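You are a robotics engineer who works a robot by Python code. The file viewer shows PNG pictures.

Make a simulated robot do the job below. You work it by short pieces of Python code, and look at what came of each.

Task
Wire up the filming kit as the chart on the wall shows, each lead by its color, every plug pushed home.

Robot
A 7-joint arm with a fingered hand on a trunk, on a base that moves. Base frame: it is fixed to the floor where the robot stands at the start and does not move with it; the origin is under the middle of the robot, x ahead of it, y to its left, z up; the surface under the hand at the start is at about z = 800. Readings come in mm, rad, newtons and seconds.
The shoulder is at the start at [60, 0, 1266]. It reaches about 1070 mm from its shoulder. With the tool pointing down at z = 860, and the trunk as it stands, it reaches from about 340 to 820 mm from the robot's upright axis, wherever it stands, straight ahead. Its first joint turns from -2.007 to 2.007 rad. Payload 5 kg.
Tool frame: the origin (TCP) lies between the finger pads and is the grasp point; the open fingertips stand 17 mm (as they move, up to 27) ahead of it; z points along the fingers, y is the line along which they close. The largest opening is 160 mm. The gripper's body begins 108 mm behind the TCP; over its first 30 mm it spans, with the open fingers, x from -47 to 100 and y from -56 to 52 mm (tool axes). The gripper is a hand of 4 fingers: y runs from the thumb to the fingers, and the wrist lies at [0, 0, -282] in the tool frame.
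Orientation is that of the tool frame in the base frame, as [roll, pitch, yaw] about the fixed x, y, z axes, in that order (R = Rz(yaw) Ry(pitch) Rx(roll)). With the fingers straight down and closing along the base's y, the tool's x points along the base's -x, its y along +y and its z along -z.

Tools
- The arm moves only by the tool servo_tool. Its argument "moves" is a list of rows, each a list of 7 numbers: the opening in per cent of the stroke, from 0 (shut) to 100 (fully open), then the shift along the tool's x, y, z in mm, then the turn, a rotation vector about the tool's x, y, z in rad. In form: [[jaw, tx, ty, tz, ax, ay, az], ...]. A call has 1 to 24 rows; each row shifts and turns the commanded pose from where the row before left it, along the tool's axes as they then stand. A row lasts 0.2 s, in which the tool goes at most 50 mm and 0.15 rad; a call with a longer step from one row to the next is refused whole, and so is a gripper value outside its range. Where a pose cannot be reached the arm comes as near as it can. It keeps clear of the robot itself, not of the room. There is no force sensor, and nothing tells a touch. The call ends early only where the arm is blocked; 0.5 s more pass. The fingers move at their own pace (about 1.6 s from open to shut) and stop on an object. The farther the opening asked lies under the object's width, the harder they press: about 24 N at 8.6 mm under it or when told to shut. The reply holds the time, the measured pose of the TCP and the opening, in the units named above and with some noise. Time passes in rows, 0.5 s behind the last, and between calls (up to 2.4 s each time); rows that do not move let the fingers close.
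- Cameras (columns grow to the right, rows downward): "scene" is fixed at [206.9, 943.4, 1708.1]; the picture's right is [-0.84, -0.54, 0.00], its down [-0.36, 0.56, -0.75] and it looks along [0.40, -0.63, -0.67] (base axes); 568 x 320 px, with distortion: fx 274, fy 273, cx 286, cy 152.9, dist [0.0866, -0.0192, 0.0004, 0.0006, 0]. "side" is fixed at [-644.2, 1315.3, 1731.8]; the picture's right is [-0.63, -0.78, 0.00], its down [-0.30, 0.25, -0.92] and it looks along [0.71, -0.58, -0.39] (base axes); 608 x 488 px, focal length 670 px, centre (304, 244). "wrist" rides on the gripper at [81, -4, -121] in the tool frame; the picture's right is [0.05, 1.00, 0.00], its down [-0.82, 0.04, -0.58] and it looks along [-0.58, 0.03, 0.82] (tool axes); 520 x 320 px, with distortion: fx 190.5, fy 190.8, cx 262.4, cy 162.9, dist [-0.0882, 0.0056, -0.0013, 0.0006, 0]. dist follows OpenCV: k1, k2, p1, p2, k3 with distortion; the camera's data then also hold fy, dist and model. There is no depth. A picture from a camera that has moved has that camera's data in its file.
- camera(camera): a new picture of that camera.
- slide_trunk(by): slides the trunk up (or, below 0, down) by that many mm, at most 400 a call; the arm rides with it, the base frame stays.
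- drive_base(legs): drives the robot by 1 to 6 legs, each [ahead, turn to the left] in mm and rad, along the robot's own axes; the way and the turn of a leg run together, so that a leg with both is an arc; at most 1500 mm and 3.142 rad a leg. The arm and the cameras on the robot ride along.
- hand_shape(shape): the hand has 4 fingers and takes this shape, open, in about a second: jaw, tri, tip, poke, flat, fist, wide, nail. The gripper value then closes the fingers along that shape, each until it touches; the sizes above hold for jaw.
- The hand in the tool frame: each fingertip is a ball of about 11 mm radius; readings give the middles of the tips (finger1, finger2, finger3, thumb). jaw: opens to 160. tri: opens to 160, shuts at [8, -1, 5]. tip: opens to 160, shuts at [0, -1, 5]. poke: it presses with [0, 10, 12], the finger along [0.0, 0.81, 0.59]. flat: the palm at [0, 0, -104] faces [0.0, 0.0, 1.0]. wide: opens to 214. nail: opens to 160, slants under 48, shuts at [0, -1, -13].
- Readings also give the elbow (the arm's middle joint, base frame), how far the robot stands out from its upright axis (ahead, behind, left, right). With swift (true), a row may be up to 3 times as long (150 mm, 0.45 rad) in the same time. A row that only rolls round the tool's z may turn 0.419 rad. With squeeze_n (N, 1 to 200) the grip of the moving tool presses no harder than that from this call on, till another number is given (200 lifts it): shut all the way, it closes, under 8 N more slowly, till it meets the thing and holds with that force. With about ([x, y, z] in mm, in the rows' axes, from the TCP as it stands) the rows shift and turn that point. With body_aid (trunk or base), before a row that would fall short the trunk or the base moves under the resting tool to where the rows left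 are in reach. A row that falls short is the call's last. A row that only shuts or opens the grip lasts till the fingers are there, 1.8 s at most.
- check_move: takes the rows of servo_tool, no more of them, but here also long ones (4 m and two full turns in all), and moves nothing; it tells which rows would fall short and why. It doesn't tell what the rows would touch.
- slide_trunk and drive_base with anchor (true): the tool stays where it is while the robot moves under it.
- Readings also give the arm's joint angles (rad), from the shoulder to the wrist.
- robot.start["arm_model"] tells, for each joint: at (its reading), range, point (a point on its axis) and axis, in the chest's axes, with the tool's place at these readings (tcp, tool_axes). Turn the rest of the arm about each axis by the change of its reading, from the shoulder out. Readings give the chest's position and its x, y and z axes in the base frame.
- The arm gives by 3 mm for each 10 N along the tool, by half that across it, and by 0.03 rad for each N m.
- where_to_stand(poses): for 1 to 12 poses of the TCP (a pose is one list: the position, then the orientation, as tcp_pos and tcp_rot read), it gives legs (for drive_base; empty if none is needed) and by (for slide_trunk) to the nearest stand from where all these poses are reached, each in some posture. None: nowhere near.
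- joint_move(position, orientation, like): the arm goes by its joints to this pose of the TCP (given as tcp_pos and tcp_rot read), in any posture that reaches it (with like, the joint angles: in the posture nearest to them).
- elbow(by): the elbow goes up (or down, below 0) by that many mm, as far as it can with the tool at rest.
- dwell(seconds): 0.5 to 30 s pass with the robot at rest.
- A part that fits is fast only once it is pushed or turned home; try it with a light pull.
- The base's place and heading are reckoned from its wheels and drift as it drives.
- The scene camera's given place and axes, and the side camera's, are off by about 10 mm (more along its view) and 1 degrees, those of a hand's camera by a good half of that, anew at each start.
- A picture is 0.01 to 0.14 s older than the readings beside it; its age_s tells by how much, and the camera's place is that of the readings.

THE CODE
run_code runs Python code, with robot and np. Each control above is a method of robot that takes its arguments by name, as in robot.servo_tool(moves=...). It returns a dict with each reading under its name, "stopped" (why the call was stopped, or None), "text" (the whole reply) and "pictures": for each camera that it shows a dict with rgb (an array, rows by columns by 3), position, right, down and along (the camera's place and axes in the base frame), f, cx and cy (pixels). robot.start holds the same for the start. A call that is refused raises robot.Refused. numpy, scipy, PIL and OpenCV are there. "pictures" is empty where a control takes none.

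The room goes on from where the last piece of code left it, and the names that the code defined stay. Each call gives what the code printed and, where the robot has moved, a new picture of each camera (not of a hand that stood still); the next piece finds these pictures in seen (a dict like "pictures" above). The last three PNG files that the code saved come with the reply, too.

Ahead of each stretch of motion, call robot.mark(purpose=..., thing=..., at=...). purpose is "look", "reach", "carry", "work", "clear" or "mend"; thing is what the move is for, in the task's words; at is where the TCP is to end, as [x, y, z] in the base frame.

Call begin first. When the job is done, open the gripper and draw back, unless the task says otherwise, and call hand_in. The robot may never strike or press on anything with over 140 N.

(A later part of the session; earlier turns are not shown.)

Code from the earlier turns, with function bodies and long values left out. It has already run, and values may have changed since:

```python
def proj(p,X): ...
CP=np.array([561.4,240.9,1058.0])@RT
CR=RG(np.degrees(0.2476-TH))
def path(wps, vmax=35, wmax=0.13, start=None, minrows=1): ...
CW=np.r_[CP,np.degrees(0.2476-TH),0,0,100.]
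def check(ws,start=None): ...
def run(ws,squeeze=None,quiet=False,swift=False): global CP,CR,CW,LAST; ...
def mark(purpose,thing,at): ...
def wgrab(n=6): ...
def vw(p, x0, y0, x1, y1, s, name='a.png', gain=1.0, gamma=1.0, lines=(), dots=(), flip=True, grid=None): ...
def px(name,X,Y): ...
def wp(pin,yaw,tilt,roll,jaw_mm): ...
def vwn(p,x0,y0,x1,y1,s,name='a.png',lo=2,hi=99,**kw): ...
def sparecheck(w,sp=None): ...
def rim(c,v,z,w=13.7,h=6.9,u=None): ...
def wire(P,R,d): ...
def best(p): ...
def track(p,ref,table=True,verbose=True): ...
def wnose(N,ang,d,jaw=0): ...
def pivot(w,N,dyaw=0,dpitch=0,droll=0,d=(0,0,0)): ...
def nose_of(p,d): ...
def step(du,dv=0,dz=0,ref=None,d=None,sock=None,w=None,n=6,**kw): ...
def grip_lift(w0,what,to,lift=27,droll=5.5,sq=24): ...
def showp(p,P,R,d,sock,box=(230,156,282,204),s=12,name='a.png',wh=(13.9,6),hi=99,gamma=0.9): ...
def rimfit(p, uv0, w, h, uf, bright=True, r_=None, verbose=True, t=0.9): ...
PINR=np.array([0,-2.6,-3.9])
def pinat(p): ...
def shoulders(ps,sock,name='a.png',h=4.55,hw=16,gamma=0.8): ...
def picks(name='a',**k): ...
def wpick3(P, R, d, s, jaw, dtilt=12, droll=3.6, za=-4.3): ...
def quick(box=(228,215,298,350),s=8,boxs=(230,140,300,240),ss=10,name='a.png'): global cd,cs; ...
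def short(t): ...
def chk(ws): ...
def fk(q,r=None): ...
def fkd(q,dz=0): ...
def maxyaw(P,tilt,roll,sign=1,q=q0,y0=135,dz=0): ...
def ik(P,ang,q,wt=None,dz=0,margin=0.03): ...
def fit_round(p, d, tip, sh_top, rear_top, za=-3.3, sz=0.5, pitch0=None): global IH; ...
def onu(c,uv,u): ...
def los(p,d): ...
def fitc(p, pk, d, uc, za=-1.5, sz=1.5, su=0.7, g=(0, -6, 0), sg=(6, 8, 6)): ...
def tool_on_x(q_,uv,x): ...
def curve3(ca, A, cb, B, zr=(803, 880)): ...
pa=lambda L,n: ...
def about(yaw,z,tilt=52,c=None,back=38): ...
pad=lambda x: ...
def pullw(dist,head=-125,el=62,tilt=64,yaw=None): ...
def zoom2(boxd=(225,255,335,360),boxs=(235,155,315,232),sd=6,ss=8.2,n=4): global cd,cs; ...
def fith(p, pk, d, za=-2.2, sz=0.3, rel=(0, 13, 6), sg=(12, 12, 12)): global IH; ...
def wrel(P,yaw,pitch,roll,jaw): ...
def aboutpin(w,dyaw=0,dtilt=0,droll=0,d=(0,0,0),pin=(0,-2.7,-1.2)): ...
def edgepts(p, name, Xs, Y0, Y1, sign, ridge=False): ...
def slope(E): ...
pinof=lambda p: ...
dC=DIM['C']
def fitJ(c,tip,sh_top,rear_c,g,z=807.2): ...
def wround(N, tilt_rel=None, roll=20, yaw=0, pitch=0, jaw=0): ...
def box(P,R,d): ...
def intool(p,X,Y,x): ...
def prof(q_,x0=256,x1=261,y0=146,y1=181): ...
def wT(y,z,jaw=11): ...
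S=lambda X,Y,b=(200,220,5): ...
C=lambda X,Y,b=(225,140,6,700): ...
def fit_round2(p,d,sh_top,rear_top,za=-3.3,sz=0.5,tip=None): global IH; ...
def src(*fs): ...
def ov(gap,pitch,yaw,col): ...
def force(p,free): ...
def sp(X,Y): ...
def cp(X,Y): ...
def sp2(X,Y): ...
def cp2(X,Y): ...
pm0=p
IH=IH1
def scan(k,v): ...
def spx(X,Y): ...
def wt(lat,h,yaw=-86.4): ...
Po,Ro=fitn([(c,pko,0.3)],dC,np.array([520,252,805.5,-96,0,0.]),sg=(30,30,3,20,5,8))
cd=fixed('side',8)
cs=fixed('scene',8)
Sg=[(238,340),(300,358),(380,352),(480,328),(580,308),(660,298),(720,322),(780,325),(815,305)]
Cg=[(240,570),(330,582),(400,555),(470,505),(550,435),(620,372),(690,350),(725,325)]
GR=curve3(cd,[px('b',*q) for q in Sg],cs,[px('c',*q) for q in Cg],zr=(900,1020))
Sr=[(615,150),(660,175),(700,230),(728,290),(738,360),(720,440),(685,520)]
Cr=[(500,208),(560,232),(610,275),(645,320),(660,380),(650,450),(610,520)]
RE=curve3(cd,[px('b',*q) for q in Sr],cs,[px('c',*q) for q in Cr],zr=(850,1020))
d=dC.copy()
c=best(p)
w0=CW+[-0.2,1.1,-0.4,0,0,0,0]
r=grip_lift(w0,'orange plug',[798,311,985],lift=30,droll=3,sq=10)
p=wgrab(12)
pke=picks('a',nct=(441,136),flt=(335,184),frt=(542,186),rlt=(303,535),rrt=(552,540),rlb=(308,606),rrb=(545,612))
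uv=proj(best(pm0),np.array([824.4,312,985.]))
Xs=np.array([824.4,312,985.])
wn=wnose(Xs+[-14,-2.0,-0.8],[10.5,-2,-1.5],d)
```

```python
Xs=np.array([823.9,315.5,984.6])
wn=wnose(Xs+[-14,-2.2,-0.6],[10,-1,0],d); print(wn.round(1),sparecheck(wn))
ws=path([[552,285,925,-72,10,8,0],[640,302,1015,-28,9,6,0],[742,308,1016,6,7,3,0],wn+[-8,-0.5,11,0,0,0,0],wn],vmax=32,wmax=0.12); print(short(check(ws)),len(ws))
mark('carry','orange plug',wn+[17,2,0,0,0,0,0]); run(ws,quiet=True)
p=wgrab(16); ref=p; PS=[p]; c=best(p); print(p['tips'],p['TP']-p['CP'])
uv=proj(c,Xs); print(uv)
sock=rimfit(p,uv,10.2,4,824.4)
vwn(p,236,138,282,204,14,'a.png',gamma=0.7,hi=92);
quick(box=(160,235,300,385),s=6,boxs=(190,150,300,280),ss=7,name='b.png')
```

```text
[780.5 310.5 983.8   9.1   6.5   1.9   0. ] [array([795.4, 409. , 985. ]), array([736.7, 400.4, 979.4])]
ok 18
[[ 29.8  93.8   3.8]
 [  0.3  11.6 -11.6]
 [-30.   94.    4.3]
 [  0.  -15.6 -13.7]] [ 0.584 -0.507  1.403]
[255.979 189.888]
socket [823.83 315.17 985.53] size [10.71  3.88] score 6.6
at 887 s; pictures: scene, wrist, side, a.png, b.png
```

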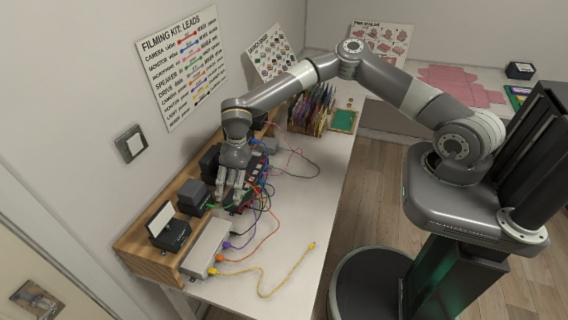

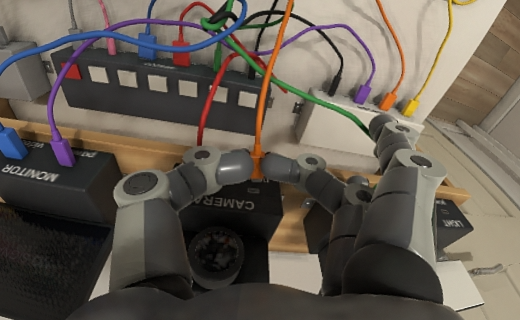

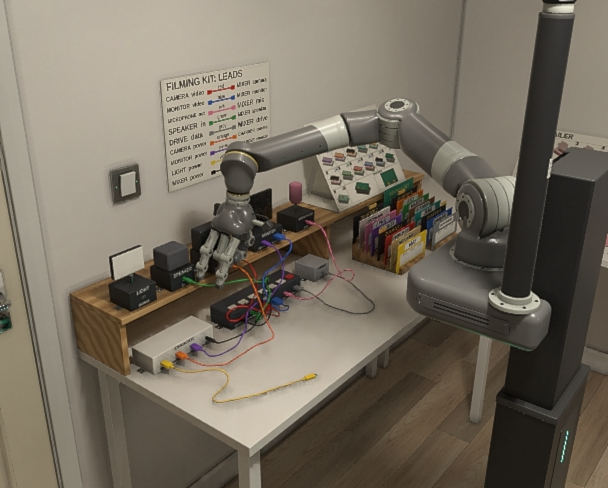

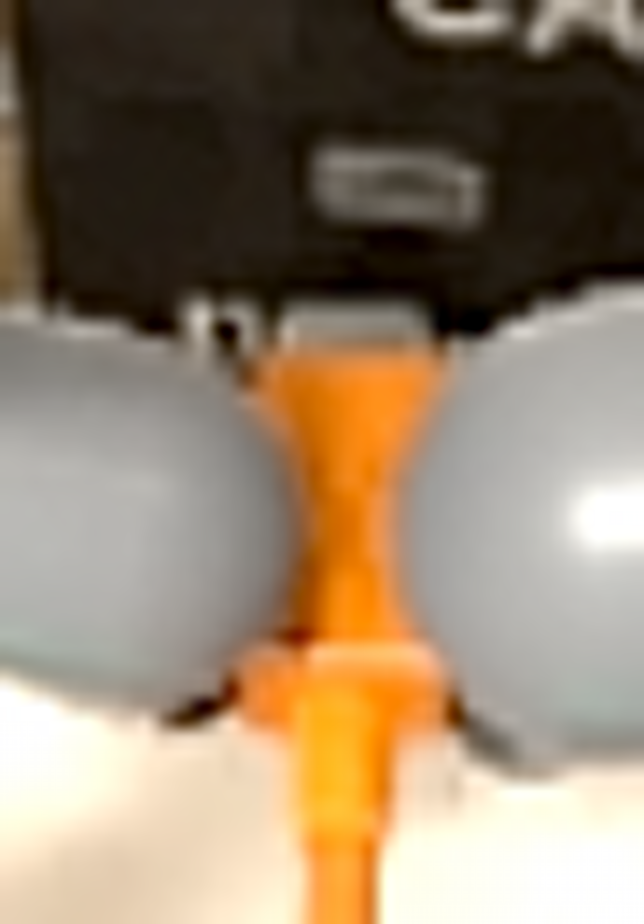

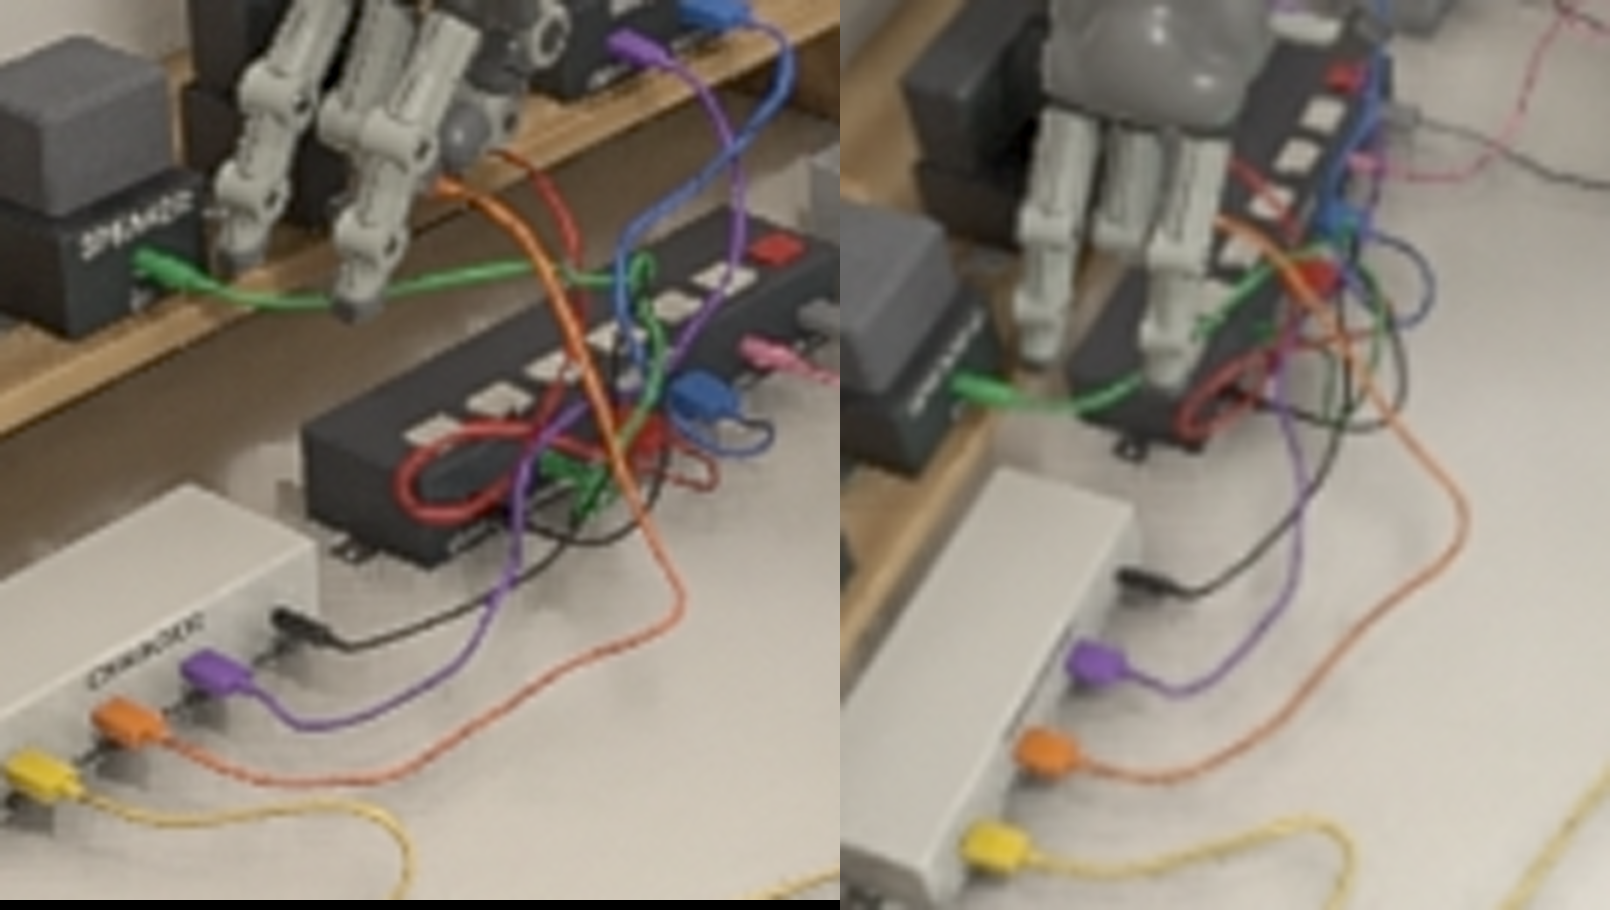

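```python
mark('work','orange plug',CW[:3]+[18,2,0])
p=step(0,ref=ref,d=d,sock=sock,w=[CW+[2,0.4,0.1,0,0,0,0],CW+[4,0.8,0.2,0,0,0,0],CW+[4,0.8,0.2,0,0,0,0]],n=20,squeeze=16); c=best(p)
s2=rimfit(p,proj(c,sock),10.2,4,824.4)
vwn(p,242,144,274,194,19,'a.png',gamma=0.7,hi=92);
```

```text
lag [-0.18 -0.34  2.2 ] rot [-0.13 -0.19 -0.05] nose-sock [-10.11  -1.44   0.97] w 1.7 [-0.4, 11.6, -11.3] [-0.2, -16.1, -12.4]
socket [823.83 312.61 985.47] size [9.33 4.08] score 13.6
at 888 s; pictures: scene, wrist, side, a.png
```

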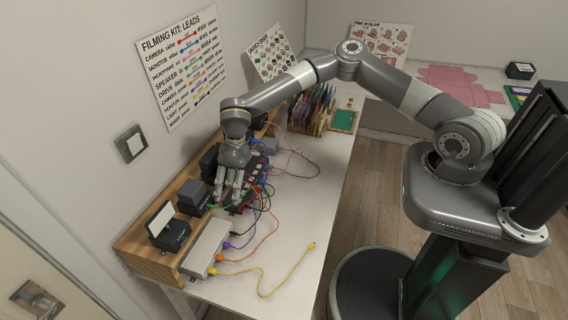

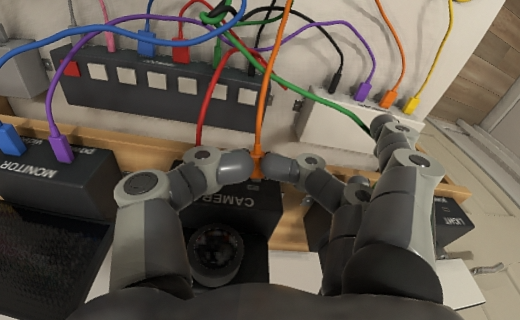

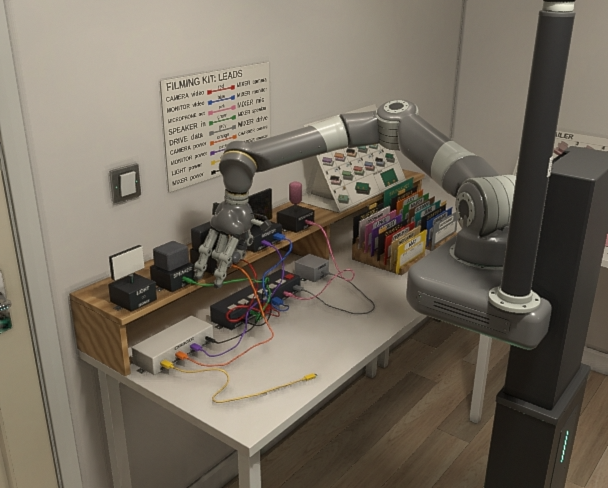

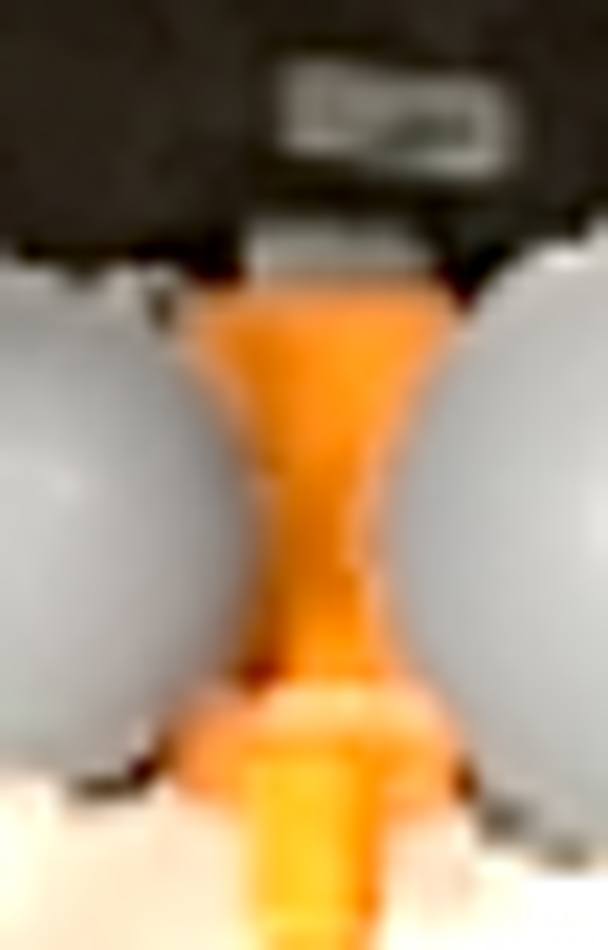

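```python
s2=rimfit(p,px('a',395,118),10.2,4,824.4)
pke=picks('a',nct=(338,222),flt=(192,288),frt=(462,286),rlt=(165,690),rrt=(458,694),rlb=(175,800),rrb=(452,810))
s1=rimfit(ref,proj(best(ref),s2),10.2,4,824.4)
sock=(s1+s2)/2
for za in (0.7,-1.3): y=fith(p,pke,d,za=za,sz=0.3,rel=(0,7,2))
y=fith(p,pke,d,za=-0.3,sz=0.4,rel=(0,7,2))
Pp,Rr=p['TP']+p['TR']@IH[0],p['TR']@IH[1]
print(nose_of(p,d)-sock)
showp(p,Pp,Rr,d,sock,box=(242,144,274,194),s=17,wh=(10.2,4),hi=96,gamma=0.7)
```

```text
socket [823.84 312.65 985.41] size [9.48 4.16] score 13.5
socket [823.84 312.47 985.61] size [9.62 3.91] score 15.6
shoulder [-22.98  -1.94   3.24] nose [-30.93  -1.88   4.16] hand ang [-0.4  6.6  3.2] cost 12.6 fat 0.17 [ 0.5  1.2 -1.  -1.1  0.2 -1.8  0.1 -1.6  0.2 -1.6  0.6  1.9 -0.6  2.9]
shoulder [-21.48  -1.94   1.44] nose [-29.41  -1.89   2.5 ] hand ang [-0.4  7.6  3.1] cost 9.8 fat -0.02 [ 0.6  1.1 -1.  -0.9  0.2 -1.6  0.1 -1.4  0.2 -1.4  0.6  1.5 -0.6  2.5]
shoulder [-22.16  -1.94   2.26] nose [-30.1   -1.89   3.26] hand ang [-0.4  7.1  3.2] cost 11.1 fat 0.07 [ 0.6  1.1 -1.  -1.   0.2 -1.7  0.1 -1.5  0.2 -1.5  0.6  1.7 -0.6  2.7]
[-9.366  1.258  0.915]
at 888 s; pictures: a.png
```

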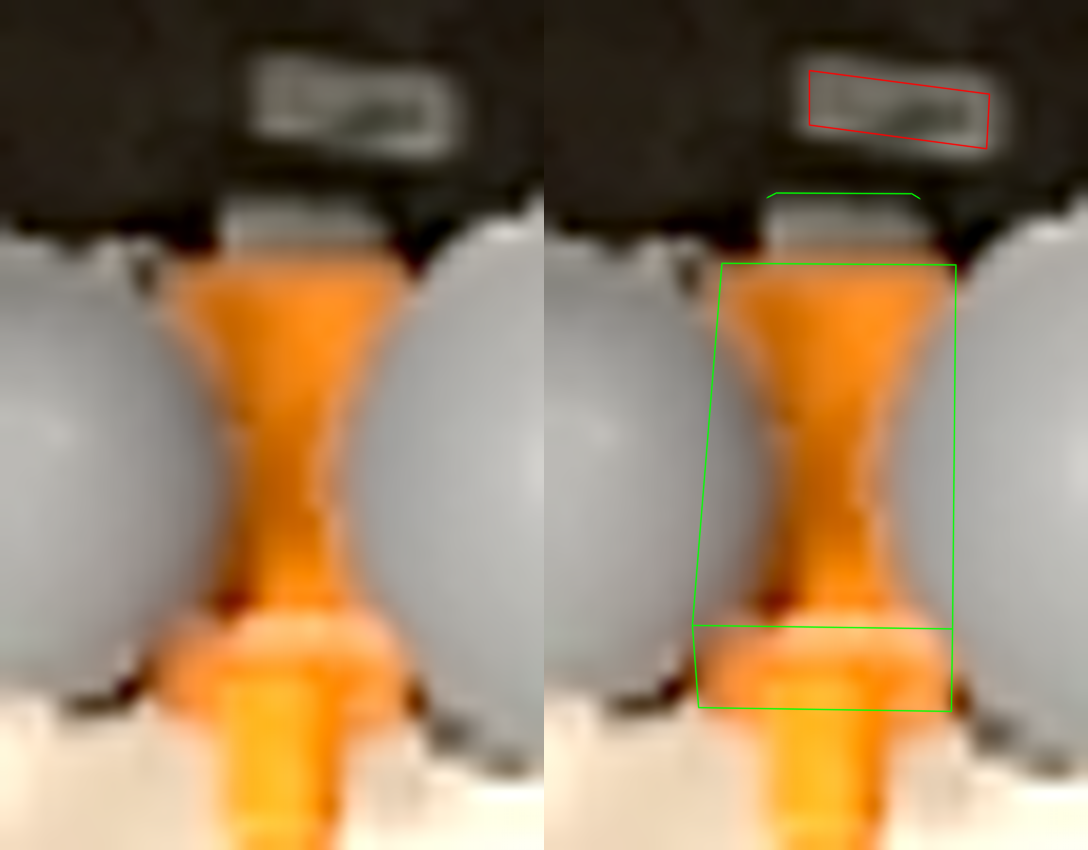

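```python
lag=np.array([0.0,-0.3,1.9])
wn=wnose(sock+[-2.2,-0.3,-0.1]-lag,[10,-1,-0.5],d); print(wn.round(1),sparecheck(wn))
p=step(0,ref=ref,d=d,sock=sock,w=path([wn],vmax=4),n=16)
Pp,Rr=p['TP']+p['TR']@IH[0],p['TR']@IH[1]
showp(p,Pp,Rr,d,sock,box=(242,144,274,194),s=17,wh=(10.2,4),hi=96,gamma=0.7)
```

```text
[791.5 309.4 983.6   9.6   6.1   2.6   0. ] [array([806.5, 408.5, 985.5]), array([746.5, 399.6, 981.1])]
lag [ 0.12 -0.91  1.25] rot [-0.14  0.09 -0.02] nose-sock [-2.08 -0.92 -0.81] w 1.0 [-0.4, 11.6, -11.3] [-0.2, -16.1, -12.4]
at 889 s; pictures: scene, wrist, side, a.png
```

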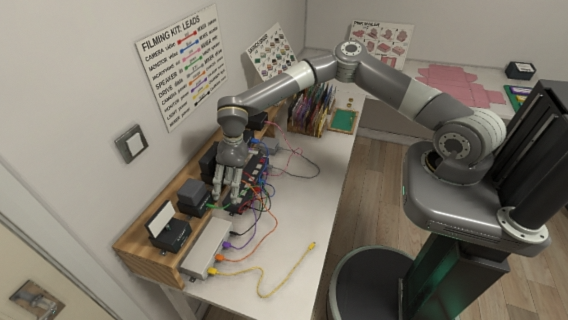

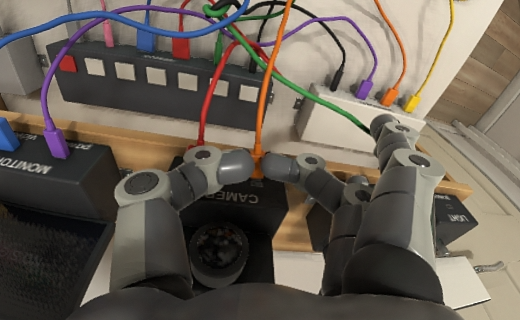

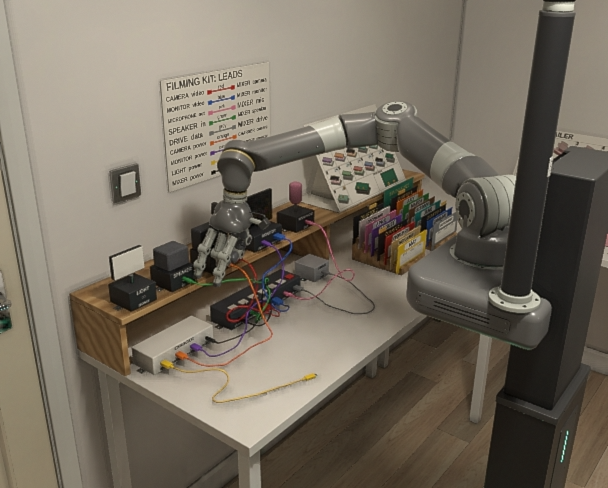

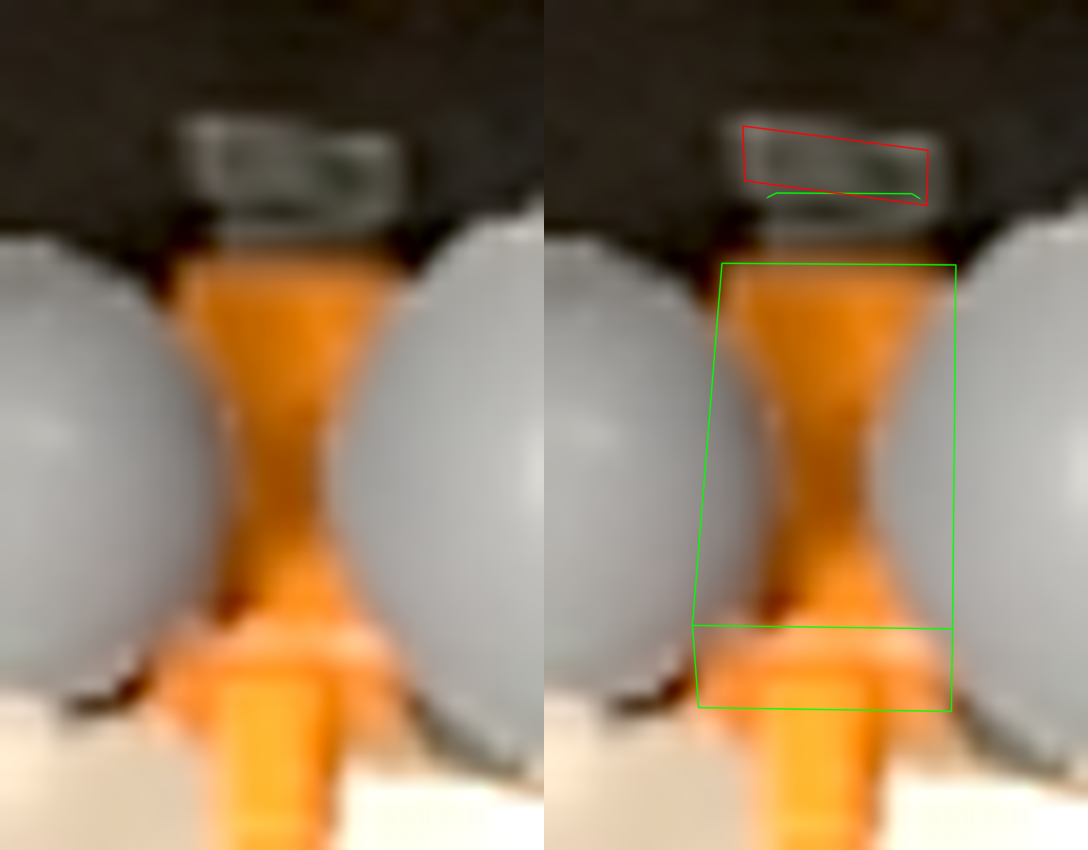

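```python
pke=picks('a',flt=(172,263),frt=(410,263),rlt=(146,622),rrt=(402,628),rlb=(156,718),rrb=(396,728))
y=fith(p,pke,d,za=0.1,sz=0.4,rel=(0,7,3),sg=(3,6,3)); e=nose_of(p,d)-sock; print(e)
p=step(-0.9-e[0],-0.1-e[1],-0.05-e[2],ref=ref,d=d,sock=sock,n=16)
Pp,Rr=p['TP']+p['TR']@IH[0],p['TR']@IH[1]
showp(p,Pp,Rr,d,sock,box=(242,144,274,194),s=17,wh=(10.2,4),hi=96,gamma=0.7)
```

```text
shoulder [-22.22  -1.76   2.46] nose [-30.17  -1.71   3.37] hand ang [-0.4  6.5  2.7] cost 7.7 fat -0.18 [-0.8 -0.2  0.7 -0.8 -0.  -1.6  0.  -1.4  0.9  1.4 -0.7  2.4]
[-2.031 -0.732 -0.904]
lag [-0.03 -1.17  1.4 ] rot [-0.17 -0.01 -0.02] nose-sock [-1.05 -0.35  0.15] w 1.0 [-0.4, 11.6, -11.3] [-0.2, -16.1, -12.4]
at 890 s; pictures: scene, wrist, side, a.png
```

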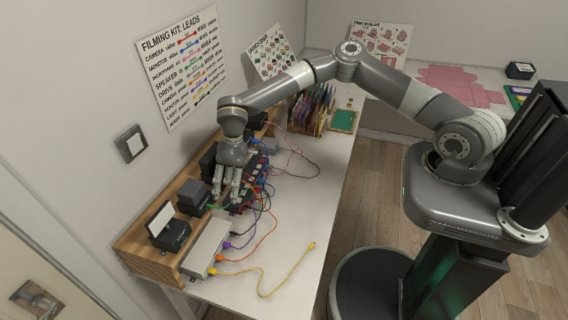

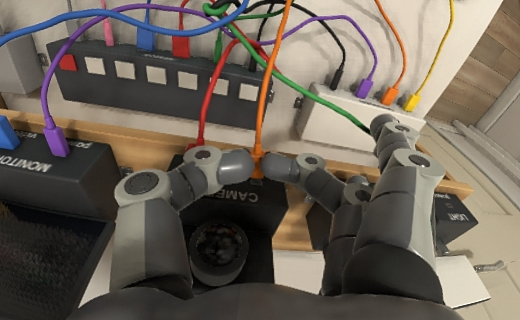

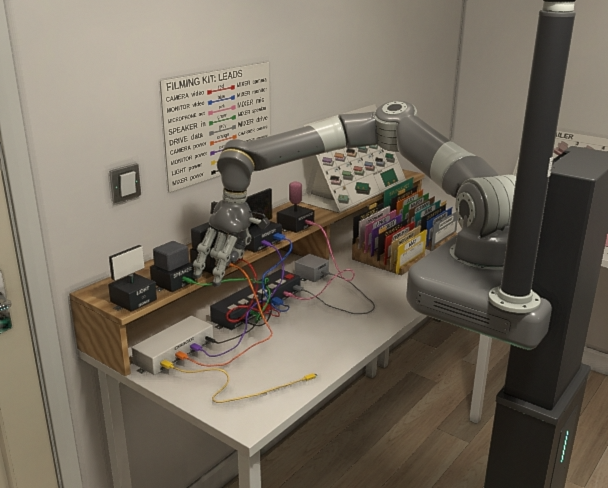

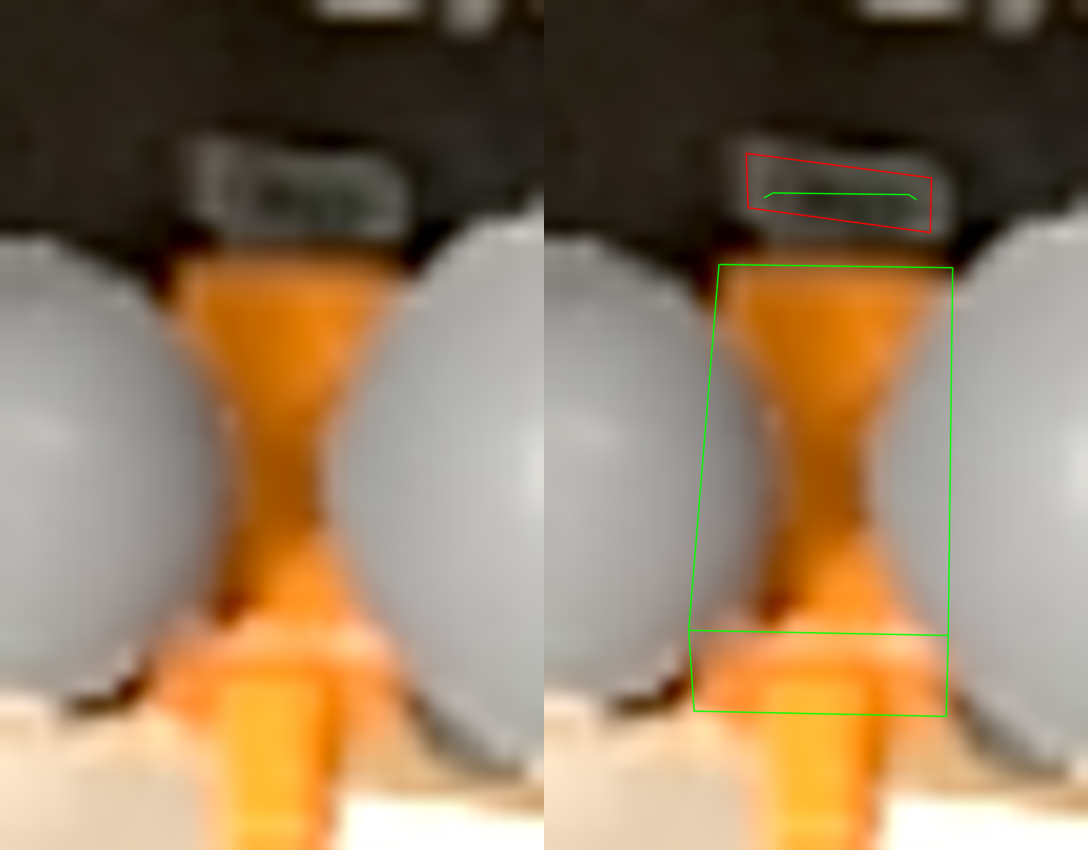

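```python
free=np.array([0.0,-1.1,1.35])
p=step(2.6,0.2,-0.1,ref=ref,d=d,sock=sock,n=16); print(force(p,free))
Pp,Rr=p['TP']+p['TR']@IH[0],p['TR']@IH[1]
showp(p,Pp,Rr,d,sock,box=(242,144,274,194),s=17,wh=(10.2,4),hi=96,gamma=0.7)
```

```text
lag [-0.77 -0.81  0.95] rot [-0.16  0.07  0.01] nose-sock [ 0.81  0.22 -0.44] w 1.2 [-0.4, 11.6, -11.3] [-0.2, -16.1, -12.4]
[-5.  2. -2.]
at 890 s; pictures: scene, wrist, side, a.png
```

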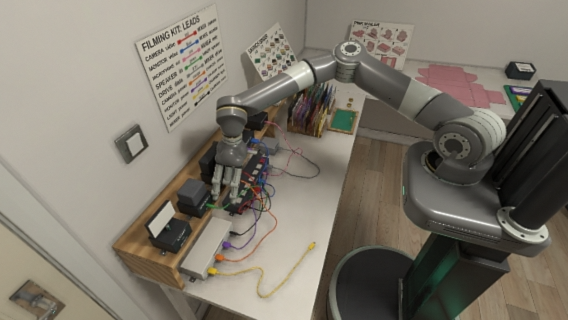

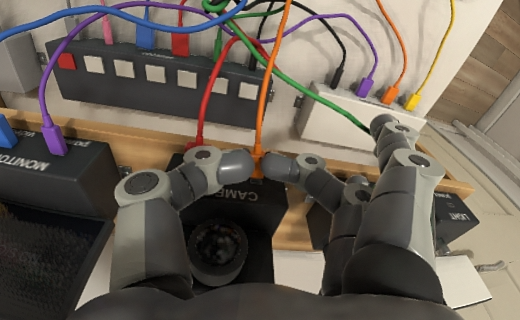

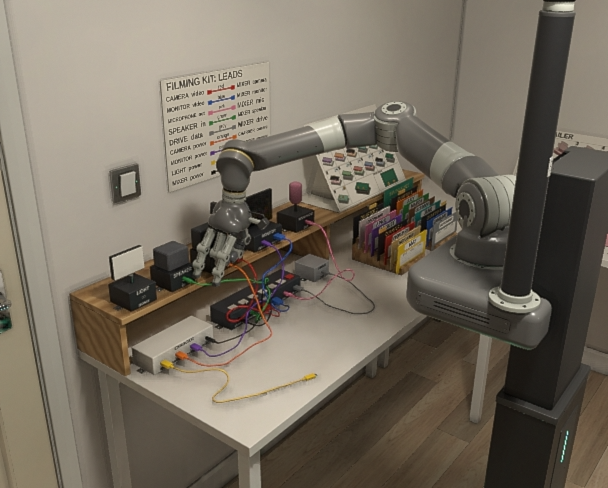

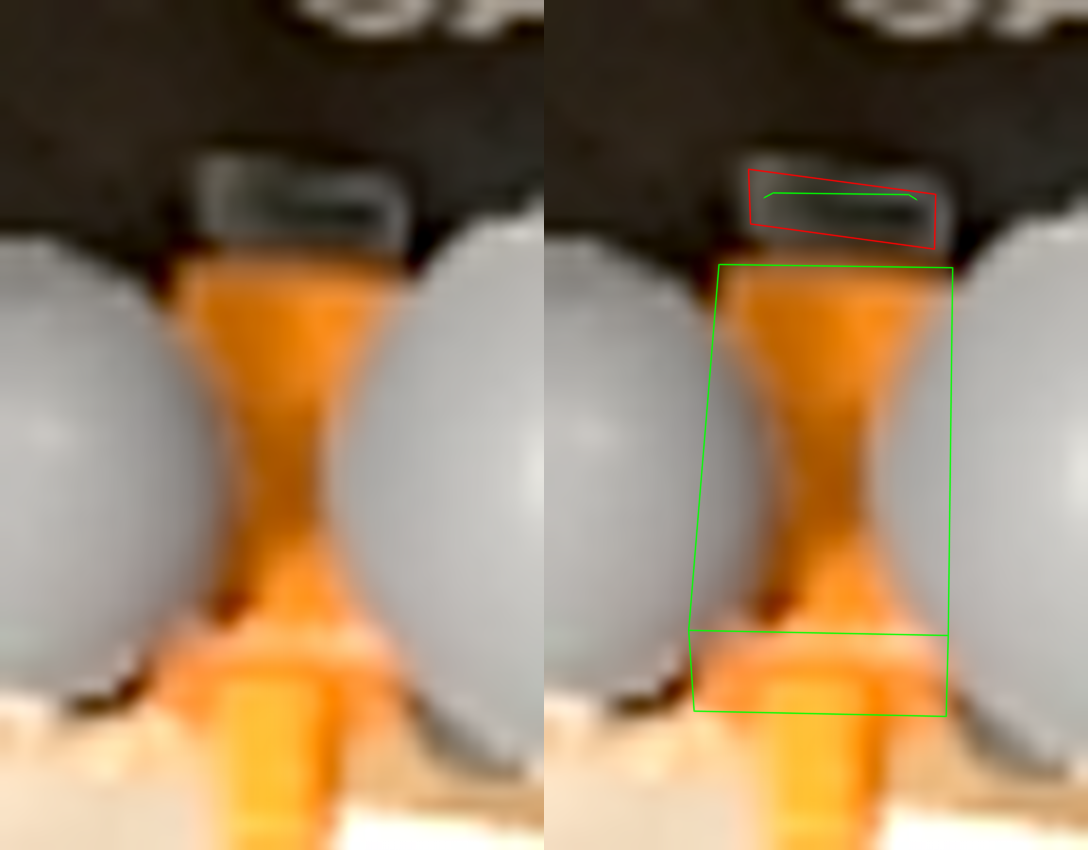

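```python
p=step(1.8,0.1,0.15,ref=ref,d=d,sock=sock,n=16); print(force(p,free))
Pp,Rr=p['TP']+p['TR']@IH[0],p['TR']@IH[1]
showp(p,Pp,Rr,d,sock,box=(242,144,274,194),s=17,wh=(10.2,4),hi=96,gamma=0.7)
shoulders(PS[-4:],sock,name='b.png',h=3,hw=11,gamma=0.6)
```

```text
lag [-1.04 -0.4   0.94] rot [-0.15  0.09 -0.04] nose-sock [ 2.34  0.7  -0.31] w 1.1 [-0.4, 11.6, -11.3] [-0.2, -16.1, -12.4]
[-7.  5. -2.]
at 891 s; pictures: scene, wrist, side, a.png, b.png
```

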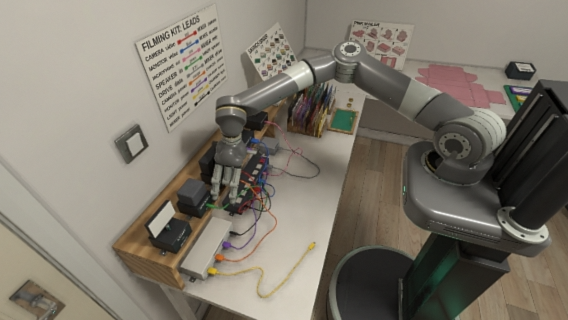

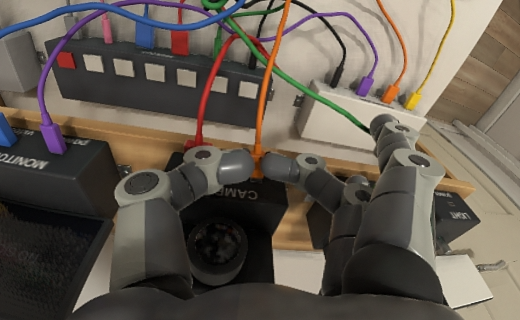

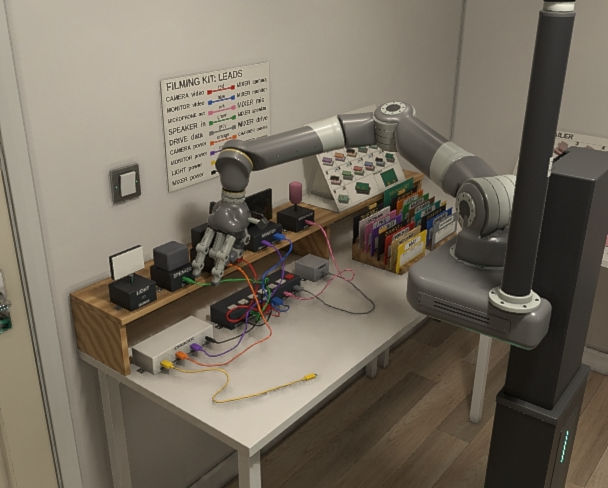

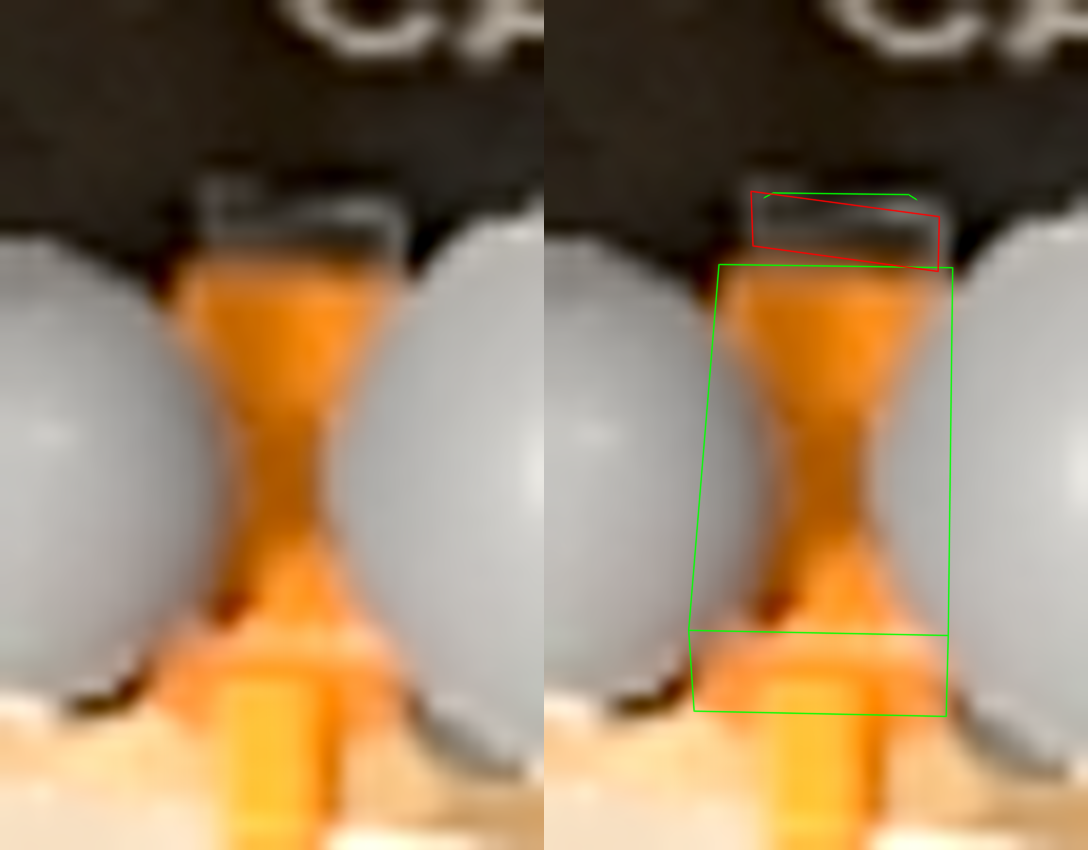

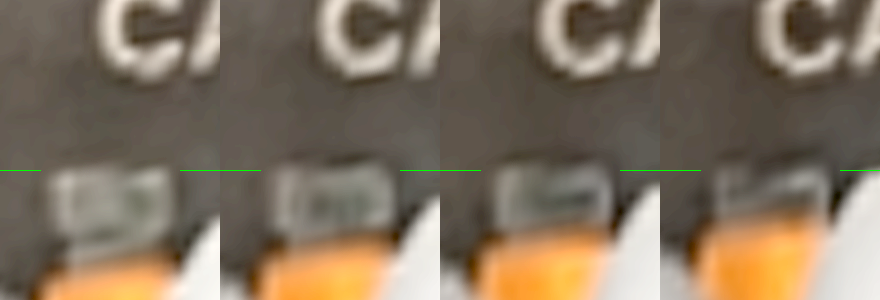

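```python
p=step(2.0,0.6,0.1,ref=ref,d=d,sock=sock,n=16); print(force(p,free))
Pp,Rr=p['TP']+p['TR']@IH[0],p['TR']@IH[1]
showp(p,Pp,Rr,d,sock,box=(242,144,274,194),s=17,wh=(10.2,4),hi=96,gamma=0.7)
shoulders(PS[-4:],sock,name='b.png',h=3,hw=11,gamma=0.6)
```

```text
lag [-1.96 -0.56  1.26] rot [-0.16  0.15 -0.09] nose-sock [3.42 1.12 0.08] w 1.1 [-0.4, 11.6, -11.3] [-0.2, -16.1, -12.4]
[-13.   4.  -1.]
at 891 s; pictures: scene, wrist, side, a.png, b.png
```

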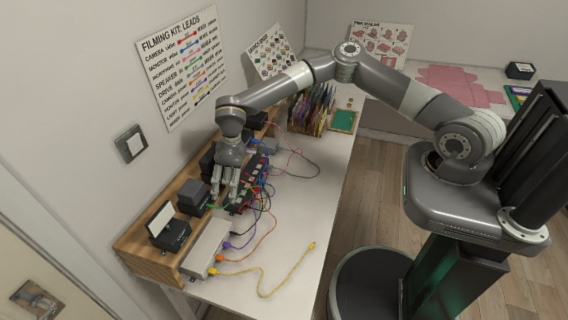

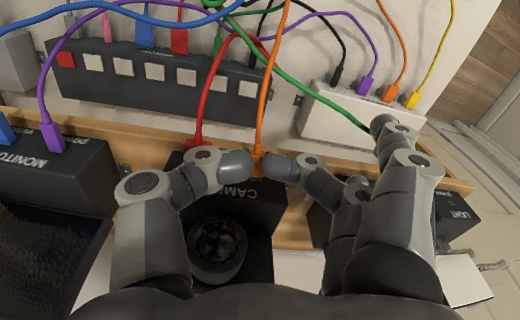

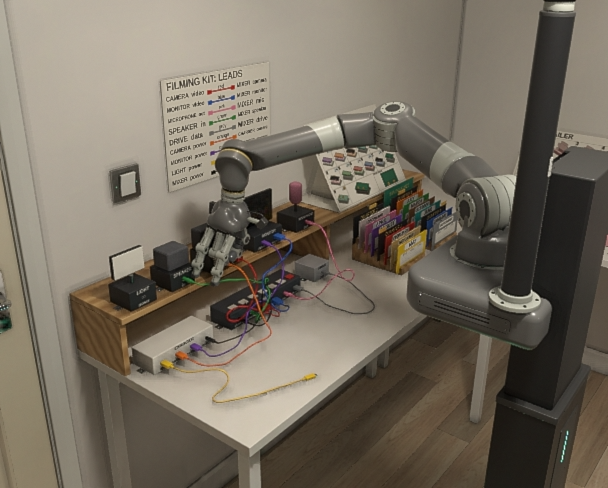

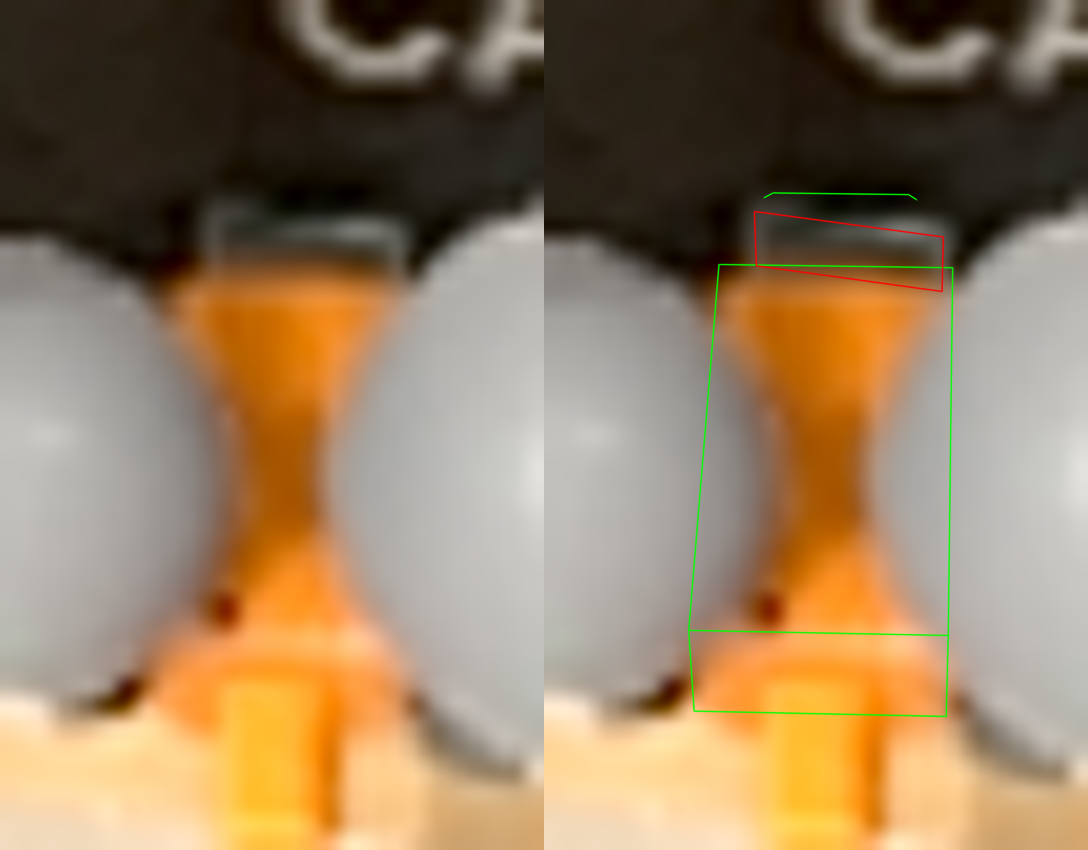

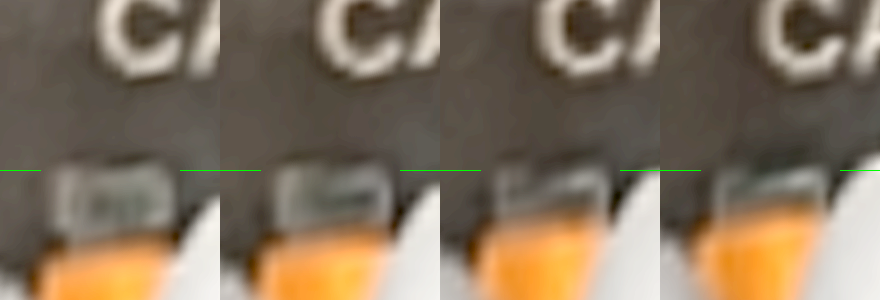

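```python
N=sock+[1.5,0,0]-(p['TP']-p['CP'])
w=pivot(CW,N,dyaw=-1.2,d=(1.4,0.3,0))
p=step(0,ref=ref,d=d,sock=sock,w=[w],n=16); print(force(p,free))
Pp,Rr=p['TP']+p['TR']@IH[0],p['TR']@IH[1]
showp(p,Pp,Rr,d,sock,box=(242,144,274,194),s=17,wh=(10.2,4),hi=96,gamma=0.7)
shoulders(PS[-4:],sock,name='b.png',h=3,hw=11,gamma=0.6)
```

```text
lag [-2.87 -0.88  0.99] rot [-0.02 -0.1  -0.03] nose-sock [ 3.94  1.09 -0.05] w 1.1 [-0.4, 11.6, -11.3] [-0.2, -16.1, -12.4]
[-19.   1.  -2.]
at 891 s; pictures: scene, wrist, side, a.png, b.png
```

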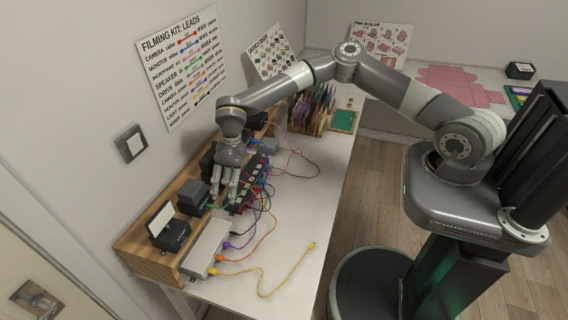

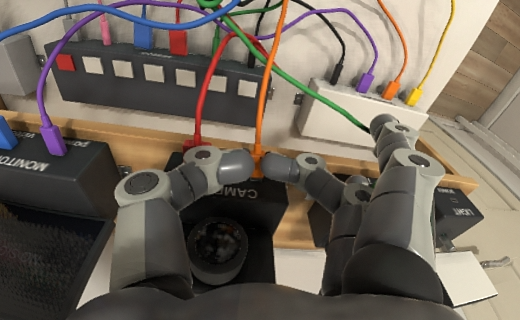

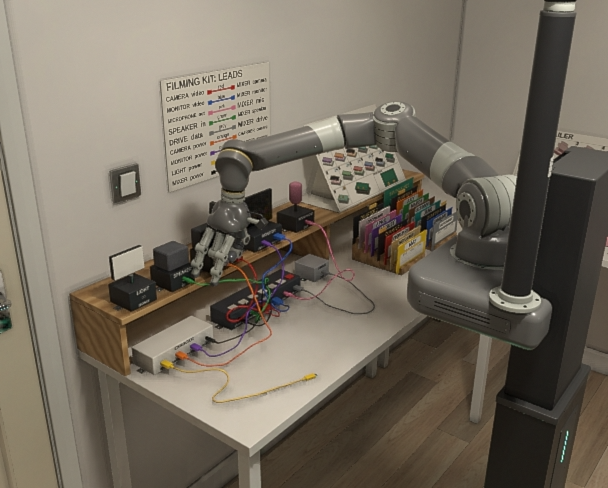

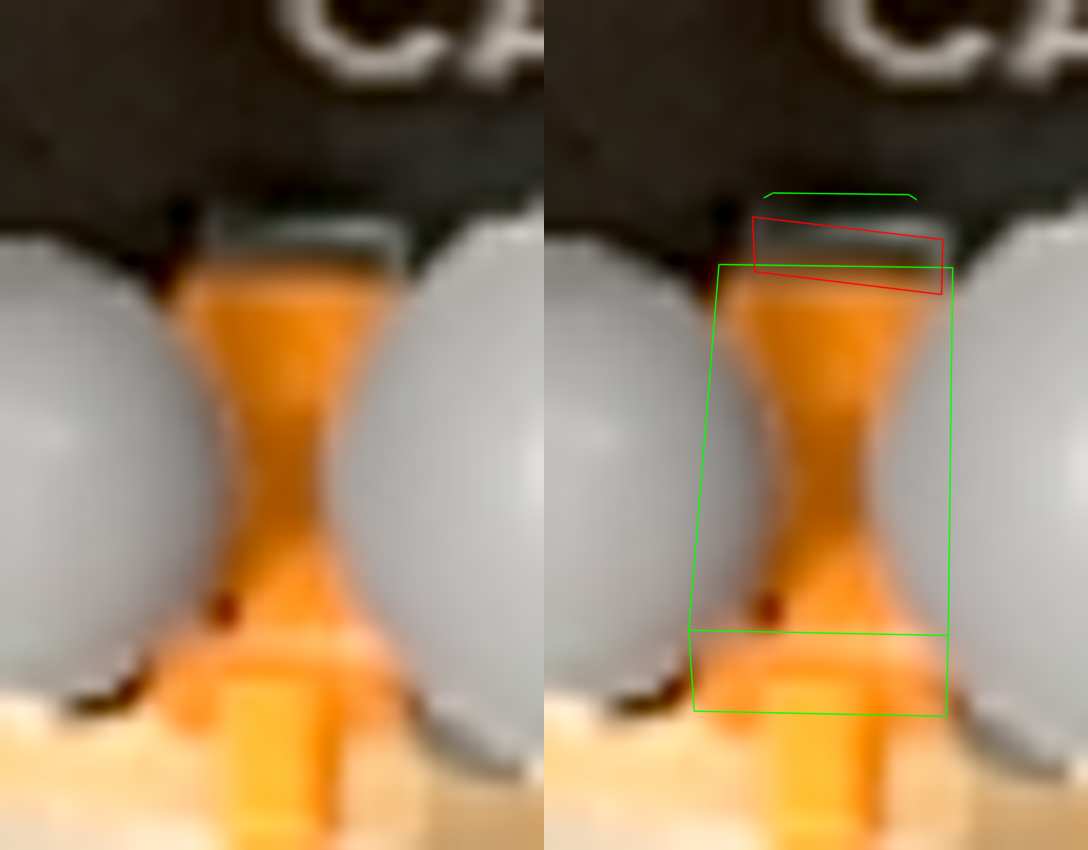

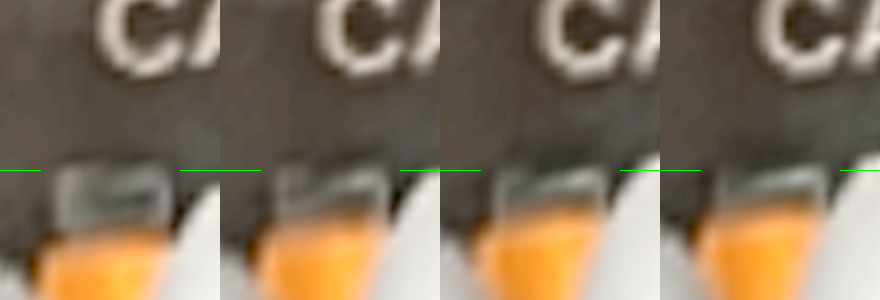

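```python
PIN=PINR.copy()
lag=PS[-1]['TP']-PS[-1]['CP']-np.array([0,-0.9,1.2]); w0=CW+np.r_[lag,0,0,0,0]; w1=w0.copy(); w1[6]=14/1.6
free=np.array([0.3,-0.6,1.5])
wa=wp(np.array([789,309.3,989.5])-free,7,11,4,14); wb=wp(np.array([781,309.5,988.5])-free,5,17,5,13)
print((CP+CR@PIN+PS[-1]['TP']-PS[-1]['CP']).round(1))
run([(CW+w0)/2,w0,w1]+path([wa,wb],vmax=7,wmax=0.08,start=w1),squeeze=200,quiet=True)
p=wgrab(14); track(p,ref); PS.append(p); c=best(p); uv=proj(c,sock); print(uv,pinat(p),p['tips'])
vwn(p,uv[0]-18,uv[1]-52,uv[0]+22,uv[1]+8,16,'a.png',gamma=0.7,hi=95);
```

```text
[797.5 308.1 989.4]
track [ 0.54 -0.27  1.53] [0.08 0.1  0.16] sd [0.14 0.08 0.08] n 36 4 res 0.09
[253.6   183.536] [781.25 309.82 988.53] [[ 30.1 125.  -15. ]
 [  0.   16.8 -11.6]
 [-29.7 124.9 -14.9]
 [  0.2 -18.8 -14.3]]
at 894 s; pictures: scene, wrist, side, a.png
```

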